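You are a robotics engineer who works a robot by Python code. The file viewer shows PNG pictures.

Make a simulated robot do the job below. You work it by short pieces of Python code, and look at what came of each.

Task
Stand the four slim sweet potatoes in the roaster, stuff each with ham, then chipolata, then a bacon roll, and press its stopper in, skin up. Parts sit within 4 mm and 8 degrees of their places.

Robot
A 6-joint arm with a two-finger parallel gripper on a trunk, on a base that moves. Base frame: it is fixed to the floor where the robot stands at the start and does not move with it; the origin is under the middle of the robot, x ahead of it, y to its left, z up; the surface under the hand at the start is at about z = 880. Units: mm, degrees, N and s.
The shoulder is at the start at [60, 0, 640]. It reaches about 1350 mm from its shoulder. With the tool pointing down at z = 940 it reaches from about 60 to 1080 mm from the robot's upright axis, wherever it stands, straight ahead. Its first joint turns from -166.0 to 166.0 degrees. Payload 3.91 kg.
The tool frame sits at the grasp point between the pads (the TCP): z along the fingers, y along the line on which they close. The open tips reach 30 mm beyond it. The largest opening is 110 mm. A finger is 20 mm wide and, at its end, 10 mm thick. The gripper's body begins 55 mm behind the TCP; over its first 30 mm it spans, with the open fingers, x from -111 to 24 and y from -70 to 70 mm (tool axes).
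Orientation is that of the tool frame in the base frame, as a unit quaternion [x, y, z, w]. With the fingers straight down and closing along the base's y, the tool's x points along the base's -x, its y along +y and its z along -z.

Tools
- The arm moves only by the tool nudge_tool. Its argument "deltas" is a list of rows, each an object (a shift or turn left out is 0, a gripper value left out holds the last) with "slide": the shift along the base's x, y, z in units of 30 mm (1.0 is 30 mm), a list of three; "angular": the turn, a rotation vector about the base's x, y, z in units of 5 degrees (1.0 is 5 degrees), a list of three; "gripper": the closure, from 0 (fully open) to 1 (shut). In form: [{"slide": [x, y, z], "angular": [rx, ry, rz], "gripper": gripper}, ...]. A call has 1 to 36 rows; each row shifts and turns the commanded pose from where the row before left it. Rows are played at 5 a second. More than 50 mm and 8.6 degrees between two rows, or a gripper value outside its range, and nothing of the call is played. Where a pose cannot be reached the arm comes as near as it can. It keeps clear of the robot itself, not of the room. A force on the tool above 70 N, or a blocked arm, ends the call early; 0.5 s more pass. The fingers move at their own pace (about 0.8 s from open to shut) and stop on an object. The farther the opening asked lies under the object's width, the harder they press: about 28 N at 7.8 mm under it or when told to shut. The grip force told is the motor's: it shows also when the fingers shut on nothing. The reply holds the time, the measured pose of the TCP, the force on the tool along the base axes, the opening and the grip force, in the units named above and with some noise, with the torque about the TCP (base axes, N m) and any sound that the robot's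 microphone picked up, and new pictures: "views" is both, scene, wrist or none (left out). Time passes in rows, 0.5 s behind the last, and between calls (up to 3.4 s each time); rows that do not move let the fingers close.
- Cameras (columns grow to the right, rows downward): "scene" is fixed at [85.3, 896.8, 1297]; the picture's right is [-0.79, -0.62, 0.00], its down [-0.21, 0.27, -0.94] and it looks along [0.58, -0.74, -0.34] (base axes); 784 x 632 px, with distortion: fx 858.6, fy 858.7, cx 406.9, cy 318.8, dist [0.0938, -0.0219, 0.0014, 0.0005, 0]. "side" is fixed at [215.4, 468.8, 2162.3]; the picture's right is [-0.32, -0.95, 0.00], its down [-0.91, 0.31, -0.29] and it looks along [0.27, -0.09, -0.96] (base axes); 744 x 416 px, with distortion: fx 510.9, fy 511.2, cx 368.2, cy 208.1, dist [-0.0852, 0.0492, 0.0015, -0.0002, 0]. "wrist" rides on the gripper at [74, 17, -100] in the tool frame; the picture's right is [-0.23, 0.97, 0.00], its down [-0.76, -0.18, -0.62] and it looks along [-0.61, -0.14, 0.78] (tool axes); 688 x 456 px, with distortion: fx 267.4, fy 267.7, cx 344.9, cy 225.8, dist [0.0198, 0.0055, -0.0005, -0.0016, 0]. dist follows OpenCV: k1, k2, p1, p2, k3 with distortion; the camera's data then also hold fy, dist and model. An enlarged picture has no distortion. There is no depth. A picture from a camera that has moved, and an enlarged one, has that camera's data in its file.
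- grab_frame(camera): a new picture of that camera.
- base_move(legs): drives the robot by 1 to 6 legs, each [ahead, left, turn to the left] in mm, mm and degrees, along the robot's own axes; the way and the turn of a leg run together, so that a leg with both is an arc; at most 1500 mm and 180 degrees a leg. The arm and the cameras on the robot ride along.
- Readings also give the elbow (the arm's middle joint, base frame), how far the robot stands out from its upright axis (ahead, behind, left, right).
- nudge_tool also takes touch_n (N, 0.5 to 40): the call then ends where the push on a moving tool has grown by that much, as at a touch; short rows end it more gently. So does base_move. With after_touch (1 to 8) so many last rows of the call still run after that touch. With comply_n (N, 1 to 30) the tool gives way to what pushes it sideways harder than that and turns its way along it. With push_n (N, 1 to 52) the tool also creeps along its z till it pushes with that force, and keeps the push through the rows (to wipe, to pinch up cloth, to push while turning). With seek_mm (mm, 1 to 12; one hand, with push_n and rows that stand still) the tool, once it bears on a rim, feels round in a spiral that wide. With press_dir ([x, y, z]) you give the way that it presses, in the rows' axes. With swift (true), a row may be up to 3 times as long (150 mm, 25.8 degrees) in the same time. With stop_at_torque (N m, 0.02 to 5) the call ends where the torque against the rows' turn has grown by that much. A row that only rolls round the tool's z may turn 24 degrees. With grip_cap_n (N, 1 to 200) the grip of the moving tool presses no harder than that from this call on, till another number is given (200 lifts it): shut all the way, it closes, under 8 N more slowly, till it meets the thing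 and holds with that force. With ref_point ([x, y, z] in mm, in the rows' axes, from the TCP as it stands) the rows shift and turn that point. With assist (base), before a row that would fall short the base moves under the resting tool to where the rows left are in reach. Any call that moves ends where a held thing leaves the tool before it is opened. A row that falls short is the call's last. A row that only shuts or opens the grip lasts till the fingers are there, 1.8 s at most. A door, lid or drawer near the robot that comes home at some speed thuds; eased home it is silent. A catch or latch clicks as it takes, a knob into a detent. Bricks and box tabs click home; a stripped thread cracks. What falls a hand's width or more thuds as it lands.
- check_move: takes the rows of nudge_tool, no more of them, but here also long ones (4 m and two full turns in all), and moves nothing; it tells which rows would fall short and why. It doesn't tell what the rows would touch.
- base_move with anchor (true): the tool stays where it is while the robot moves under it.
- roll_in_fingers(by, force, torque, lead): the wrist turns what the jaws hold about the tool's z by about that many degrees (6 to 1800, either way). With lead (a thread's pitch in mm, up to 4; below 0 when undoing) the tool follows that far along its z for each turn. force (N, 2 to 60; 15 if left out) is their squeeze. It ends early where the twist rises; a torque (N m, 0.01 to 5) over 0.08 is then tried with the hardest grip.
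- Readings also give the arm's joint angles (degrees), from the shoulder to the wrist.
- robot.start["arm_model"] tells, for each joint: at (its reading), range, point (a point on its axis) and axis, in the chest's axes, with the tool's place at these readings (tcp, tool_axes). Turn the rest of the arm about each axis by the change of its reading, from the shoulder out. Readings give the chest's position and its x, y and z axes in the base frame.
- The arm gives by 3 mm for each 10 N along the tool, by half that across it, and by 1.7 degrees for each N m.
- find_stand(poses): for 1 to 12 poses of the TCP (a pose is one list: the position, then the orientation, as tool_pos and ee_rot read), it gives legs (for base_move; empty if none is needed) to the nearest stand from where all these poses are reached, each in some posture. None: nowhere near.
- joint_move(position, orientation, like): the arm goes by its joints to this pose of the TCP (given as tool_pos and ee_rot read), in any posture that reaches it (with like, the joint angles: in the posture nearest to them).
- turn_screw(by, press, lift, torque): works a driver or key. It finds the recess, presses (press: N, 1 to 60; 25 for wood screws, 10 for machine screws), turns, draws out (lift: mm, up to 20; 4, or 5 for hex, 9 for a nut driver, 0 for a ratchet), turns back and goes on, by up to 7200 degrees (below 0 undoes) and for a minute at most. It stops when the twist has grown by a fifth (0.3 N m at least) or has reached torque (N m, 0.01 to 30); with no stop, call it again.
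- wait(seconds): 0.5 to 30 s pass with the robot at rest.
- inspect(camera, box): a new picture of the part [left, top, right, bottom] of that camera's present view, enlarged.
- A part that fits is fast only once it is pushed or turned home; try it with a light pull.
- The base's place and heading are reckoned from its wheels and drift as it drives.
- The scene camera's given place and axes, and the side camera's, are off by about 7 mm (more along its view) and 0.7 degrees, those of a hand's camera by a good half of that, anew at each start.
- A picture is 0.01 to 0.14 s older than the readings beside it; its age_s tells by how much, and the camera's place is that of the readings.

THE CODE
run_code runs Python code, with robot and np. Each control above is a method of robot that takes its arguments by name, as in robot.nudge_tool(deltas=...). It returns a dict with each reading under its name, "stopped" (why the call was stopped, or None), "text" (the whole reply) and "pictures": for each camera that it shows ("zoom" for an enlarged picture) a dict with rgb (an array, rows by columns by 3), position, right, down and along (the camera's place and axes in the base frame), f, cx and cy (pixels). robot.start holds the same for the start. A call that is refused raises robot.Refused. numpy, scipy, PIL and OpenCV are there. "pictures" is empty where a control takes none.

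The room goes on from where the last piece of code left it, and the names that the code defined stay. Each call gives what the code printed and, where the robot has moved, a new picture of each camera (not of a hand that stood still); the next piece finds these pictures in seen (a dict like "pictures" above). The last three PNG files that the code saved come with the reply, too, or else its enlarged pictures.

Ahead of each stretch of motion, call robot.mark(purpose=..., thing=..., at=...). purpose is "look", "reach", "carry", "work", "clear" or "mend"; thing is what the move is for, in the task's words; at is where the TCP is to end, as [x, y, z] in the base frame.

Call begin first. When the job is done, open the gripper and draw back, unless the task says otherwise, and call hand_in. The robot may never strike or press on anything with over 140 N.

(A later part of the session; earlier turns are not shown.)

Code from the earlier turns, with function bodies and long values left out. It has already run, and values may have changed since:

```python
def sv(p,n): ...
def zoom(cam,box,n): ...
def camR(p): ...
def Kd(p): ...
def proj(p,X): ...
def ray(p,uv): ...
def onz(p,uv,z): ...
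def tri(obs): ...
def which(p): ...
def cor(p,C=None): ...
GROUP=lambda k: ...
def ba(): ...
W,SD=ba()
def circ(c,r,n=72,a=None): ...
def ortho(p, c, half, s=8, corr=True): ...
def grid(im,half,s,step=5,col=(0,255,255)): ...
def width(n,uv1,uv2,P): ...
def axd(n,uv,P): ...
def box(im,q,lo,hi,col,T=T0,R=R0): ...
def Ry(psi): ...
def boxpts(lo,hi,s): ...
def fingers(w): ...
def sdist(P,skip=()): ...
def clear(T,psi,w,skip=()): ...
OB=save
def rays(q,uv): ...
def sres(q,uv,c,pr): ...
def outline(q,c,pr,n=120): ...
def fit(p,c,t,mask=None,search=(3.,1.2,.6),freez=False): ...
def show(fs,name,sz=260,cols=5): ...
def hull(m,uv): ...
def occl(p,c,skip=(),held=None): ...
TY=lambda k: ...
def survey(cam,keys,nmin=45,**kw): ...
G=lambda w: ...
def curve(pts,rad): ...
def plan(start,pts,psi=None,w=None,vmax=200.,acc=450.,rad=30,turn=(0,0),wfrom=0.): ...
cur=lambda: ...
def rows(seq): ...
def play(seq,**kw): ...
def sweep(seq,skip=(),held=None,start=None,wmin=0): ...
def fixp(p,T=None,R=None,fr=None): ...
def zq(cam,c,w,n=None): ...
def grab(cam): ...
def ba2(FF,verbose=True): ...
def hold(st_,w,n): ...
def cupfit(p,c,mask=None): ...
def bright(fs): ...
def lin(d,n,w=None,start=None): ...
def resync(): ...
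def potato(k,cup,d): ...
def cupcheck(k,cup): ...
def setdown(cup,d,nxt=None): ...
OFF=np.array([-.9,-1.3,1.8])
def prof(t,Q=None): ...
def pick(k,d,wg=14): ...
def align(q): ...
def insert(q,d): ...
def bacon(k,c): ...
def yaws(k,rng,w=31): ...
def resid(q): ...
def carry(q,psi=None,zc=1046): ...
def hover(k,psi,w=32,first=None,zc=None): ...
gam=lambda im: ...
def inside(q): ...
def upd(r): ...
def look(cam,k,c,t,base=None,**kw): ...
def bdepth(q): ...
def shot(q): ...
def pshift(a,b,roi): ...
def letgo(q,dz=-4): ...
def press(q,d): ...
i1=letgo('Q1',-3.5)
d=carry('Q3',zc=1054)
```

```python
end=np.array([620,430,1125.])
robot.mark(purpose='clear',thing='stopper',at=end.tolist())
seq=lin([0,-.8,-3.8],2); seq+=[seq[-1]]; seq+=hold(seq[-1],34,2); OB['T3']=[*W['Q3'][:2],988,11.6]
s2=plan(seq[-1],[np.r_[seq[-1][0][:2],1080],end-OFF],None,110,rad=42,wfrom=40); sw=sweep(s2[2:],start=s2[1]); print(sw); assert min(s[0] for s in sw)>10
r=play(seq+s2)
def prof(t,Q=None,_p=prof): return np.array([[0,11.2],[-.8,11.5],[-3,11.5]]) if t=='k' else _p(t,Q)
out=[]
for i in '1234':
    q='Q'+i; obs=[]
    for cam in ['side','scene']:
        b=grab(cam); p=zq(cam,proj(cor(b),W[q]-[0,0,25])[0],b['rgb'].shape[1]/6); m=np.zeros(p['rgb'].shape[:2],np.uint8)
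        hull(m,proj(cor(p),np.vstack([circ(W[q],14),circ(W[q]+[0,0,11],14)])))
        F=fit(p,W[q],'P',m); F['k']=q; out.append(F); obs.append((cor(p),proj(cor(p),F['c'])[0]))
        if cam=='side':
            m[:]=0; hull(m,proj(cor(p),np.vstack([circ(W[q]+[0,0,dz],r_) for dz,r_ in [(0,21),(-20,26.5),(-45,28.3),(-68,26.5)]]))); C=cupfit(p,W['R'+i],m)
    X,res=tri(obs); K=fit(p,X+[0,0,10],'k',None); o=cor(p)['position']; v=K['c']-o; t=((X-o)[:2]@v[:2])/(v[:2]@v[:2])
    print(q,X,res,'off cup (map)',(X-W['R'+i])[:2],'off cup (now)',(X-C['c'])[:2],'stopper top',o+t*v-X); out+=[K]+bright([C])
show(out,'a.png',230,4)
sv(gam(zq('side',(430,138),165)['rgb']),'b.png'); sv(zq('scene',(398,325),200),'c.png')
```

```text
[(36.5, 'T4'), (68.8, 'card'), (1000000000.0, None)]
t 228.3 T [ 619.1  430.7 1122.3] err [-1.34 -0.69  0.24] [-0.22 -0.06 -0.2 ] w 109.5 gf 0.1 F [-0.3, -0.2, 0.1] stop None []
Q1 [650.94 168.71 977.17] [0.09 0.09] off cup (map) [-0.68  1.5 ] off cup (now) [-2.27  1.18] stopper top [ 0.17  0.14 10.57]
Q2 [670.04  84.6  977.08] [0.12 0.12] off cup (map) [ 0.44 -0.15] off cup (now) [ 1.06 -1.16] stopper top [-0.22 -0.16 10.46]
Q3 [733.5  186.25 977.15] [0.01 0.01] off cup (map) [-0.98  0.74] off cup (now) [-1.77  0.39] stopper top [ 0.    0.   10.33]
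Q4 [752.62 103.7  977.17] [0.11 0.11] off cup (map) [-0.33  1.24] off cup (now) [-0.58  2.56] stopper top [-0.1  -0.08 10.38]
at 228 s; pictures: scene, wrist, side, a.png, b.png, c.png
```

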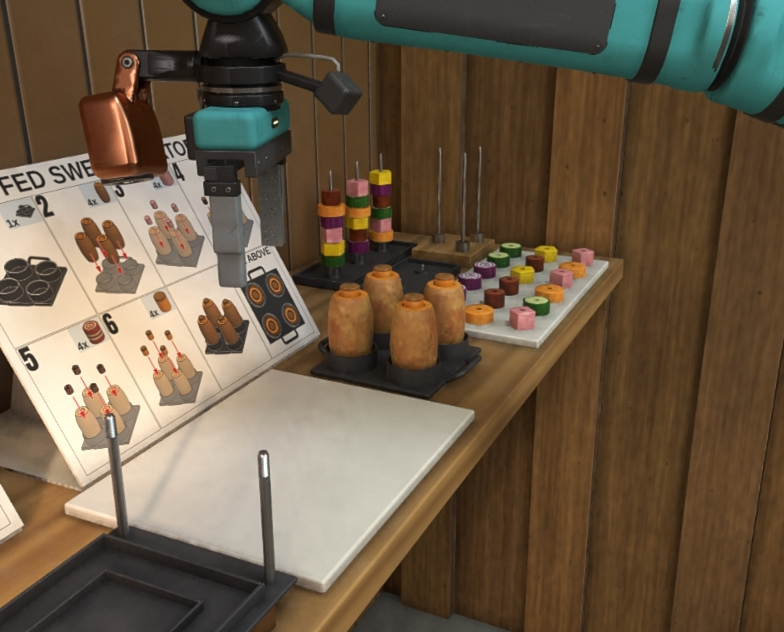

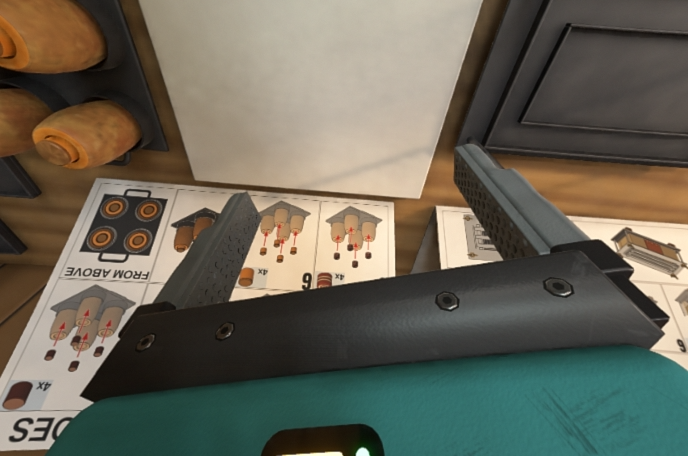

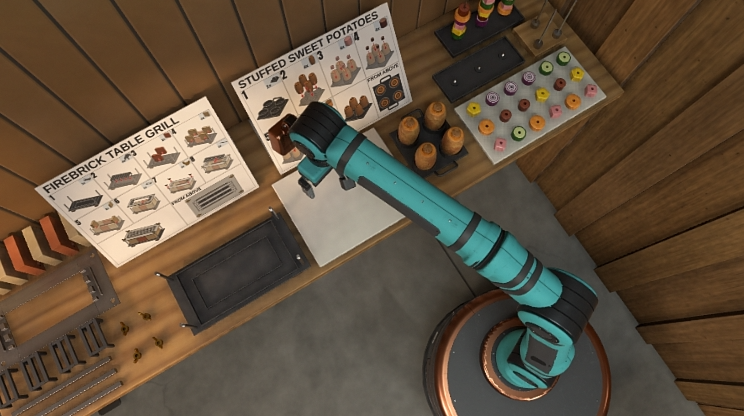

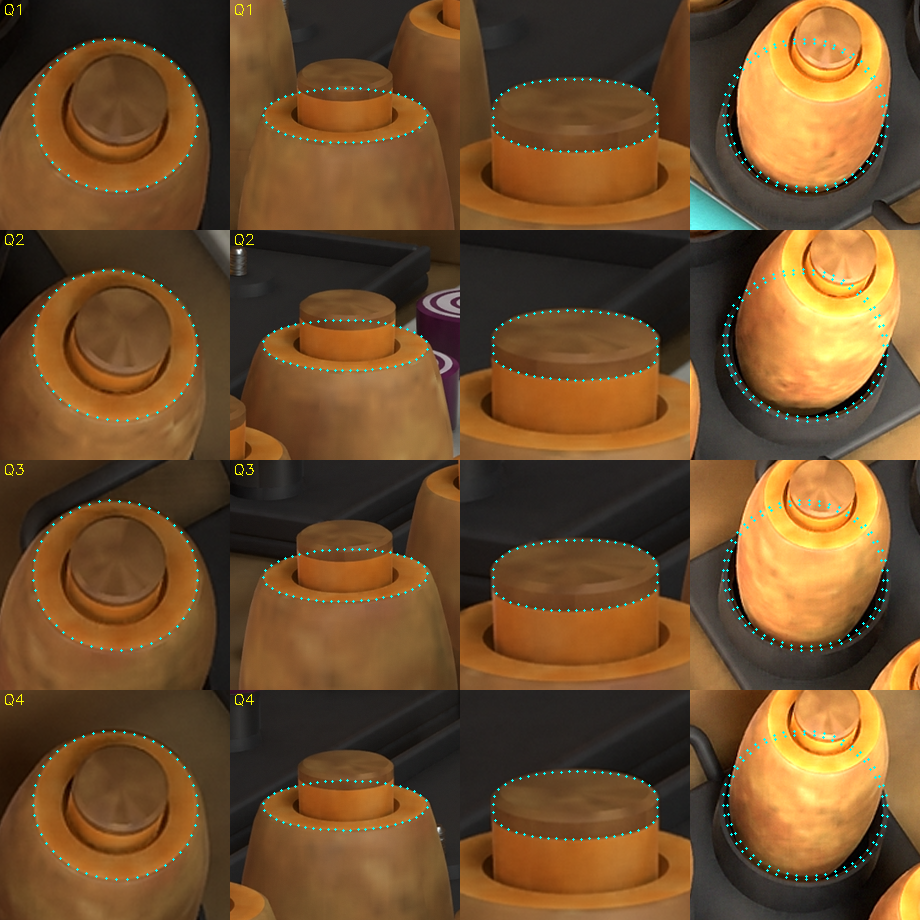

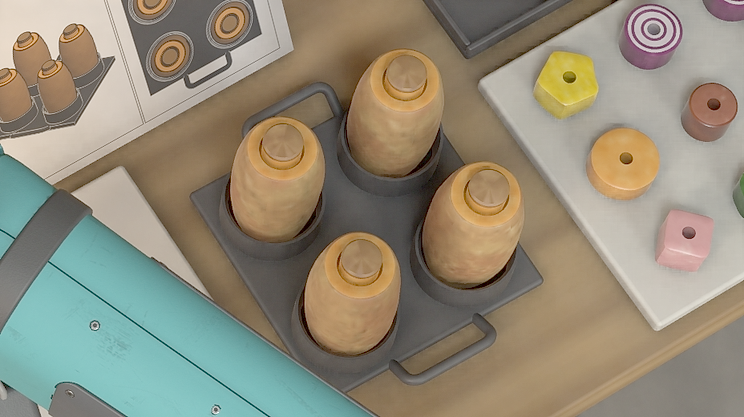

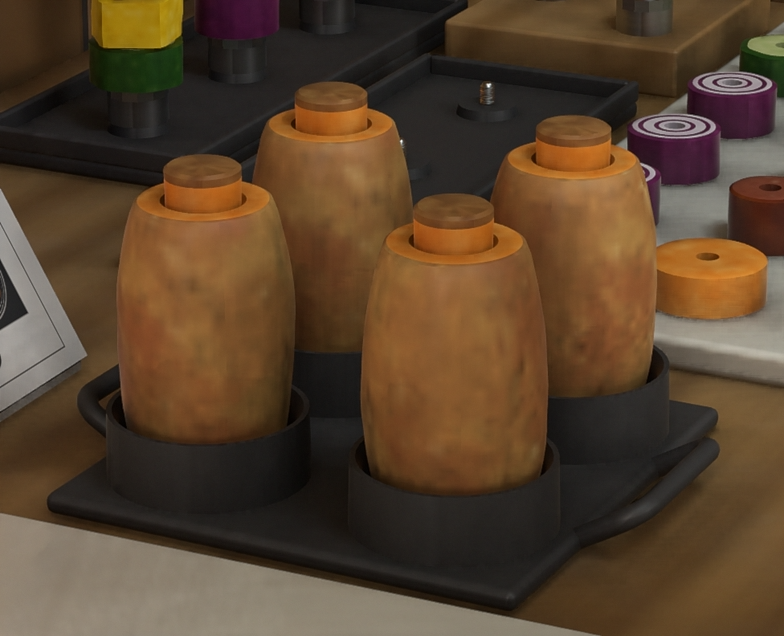

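Request:
hand_in()

```text
Handed in.
```

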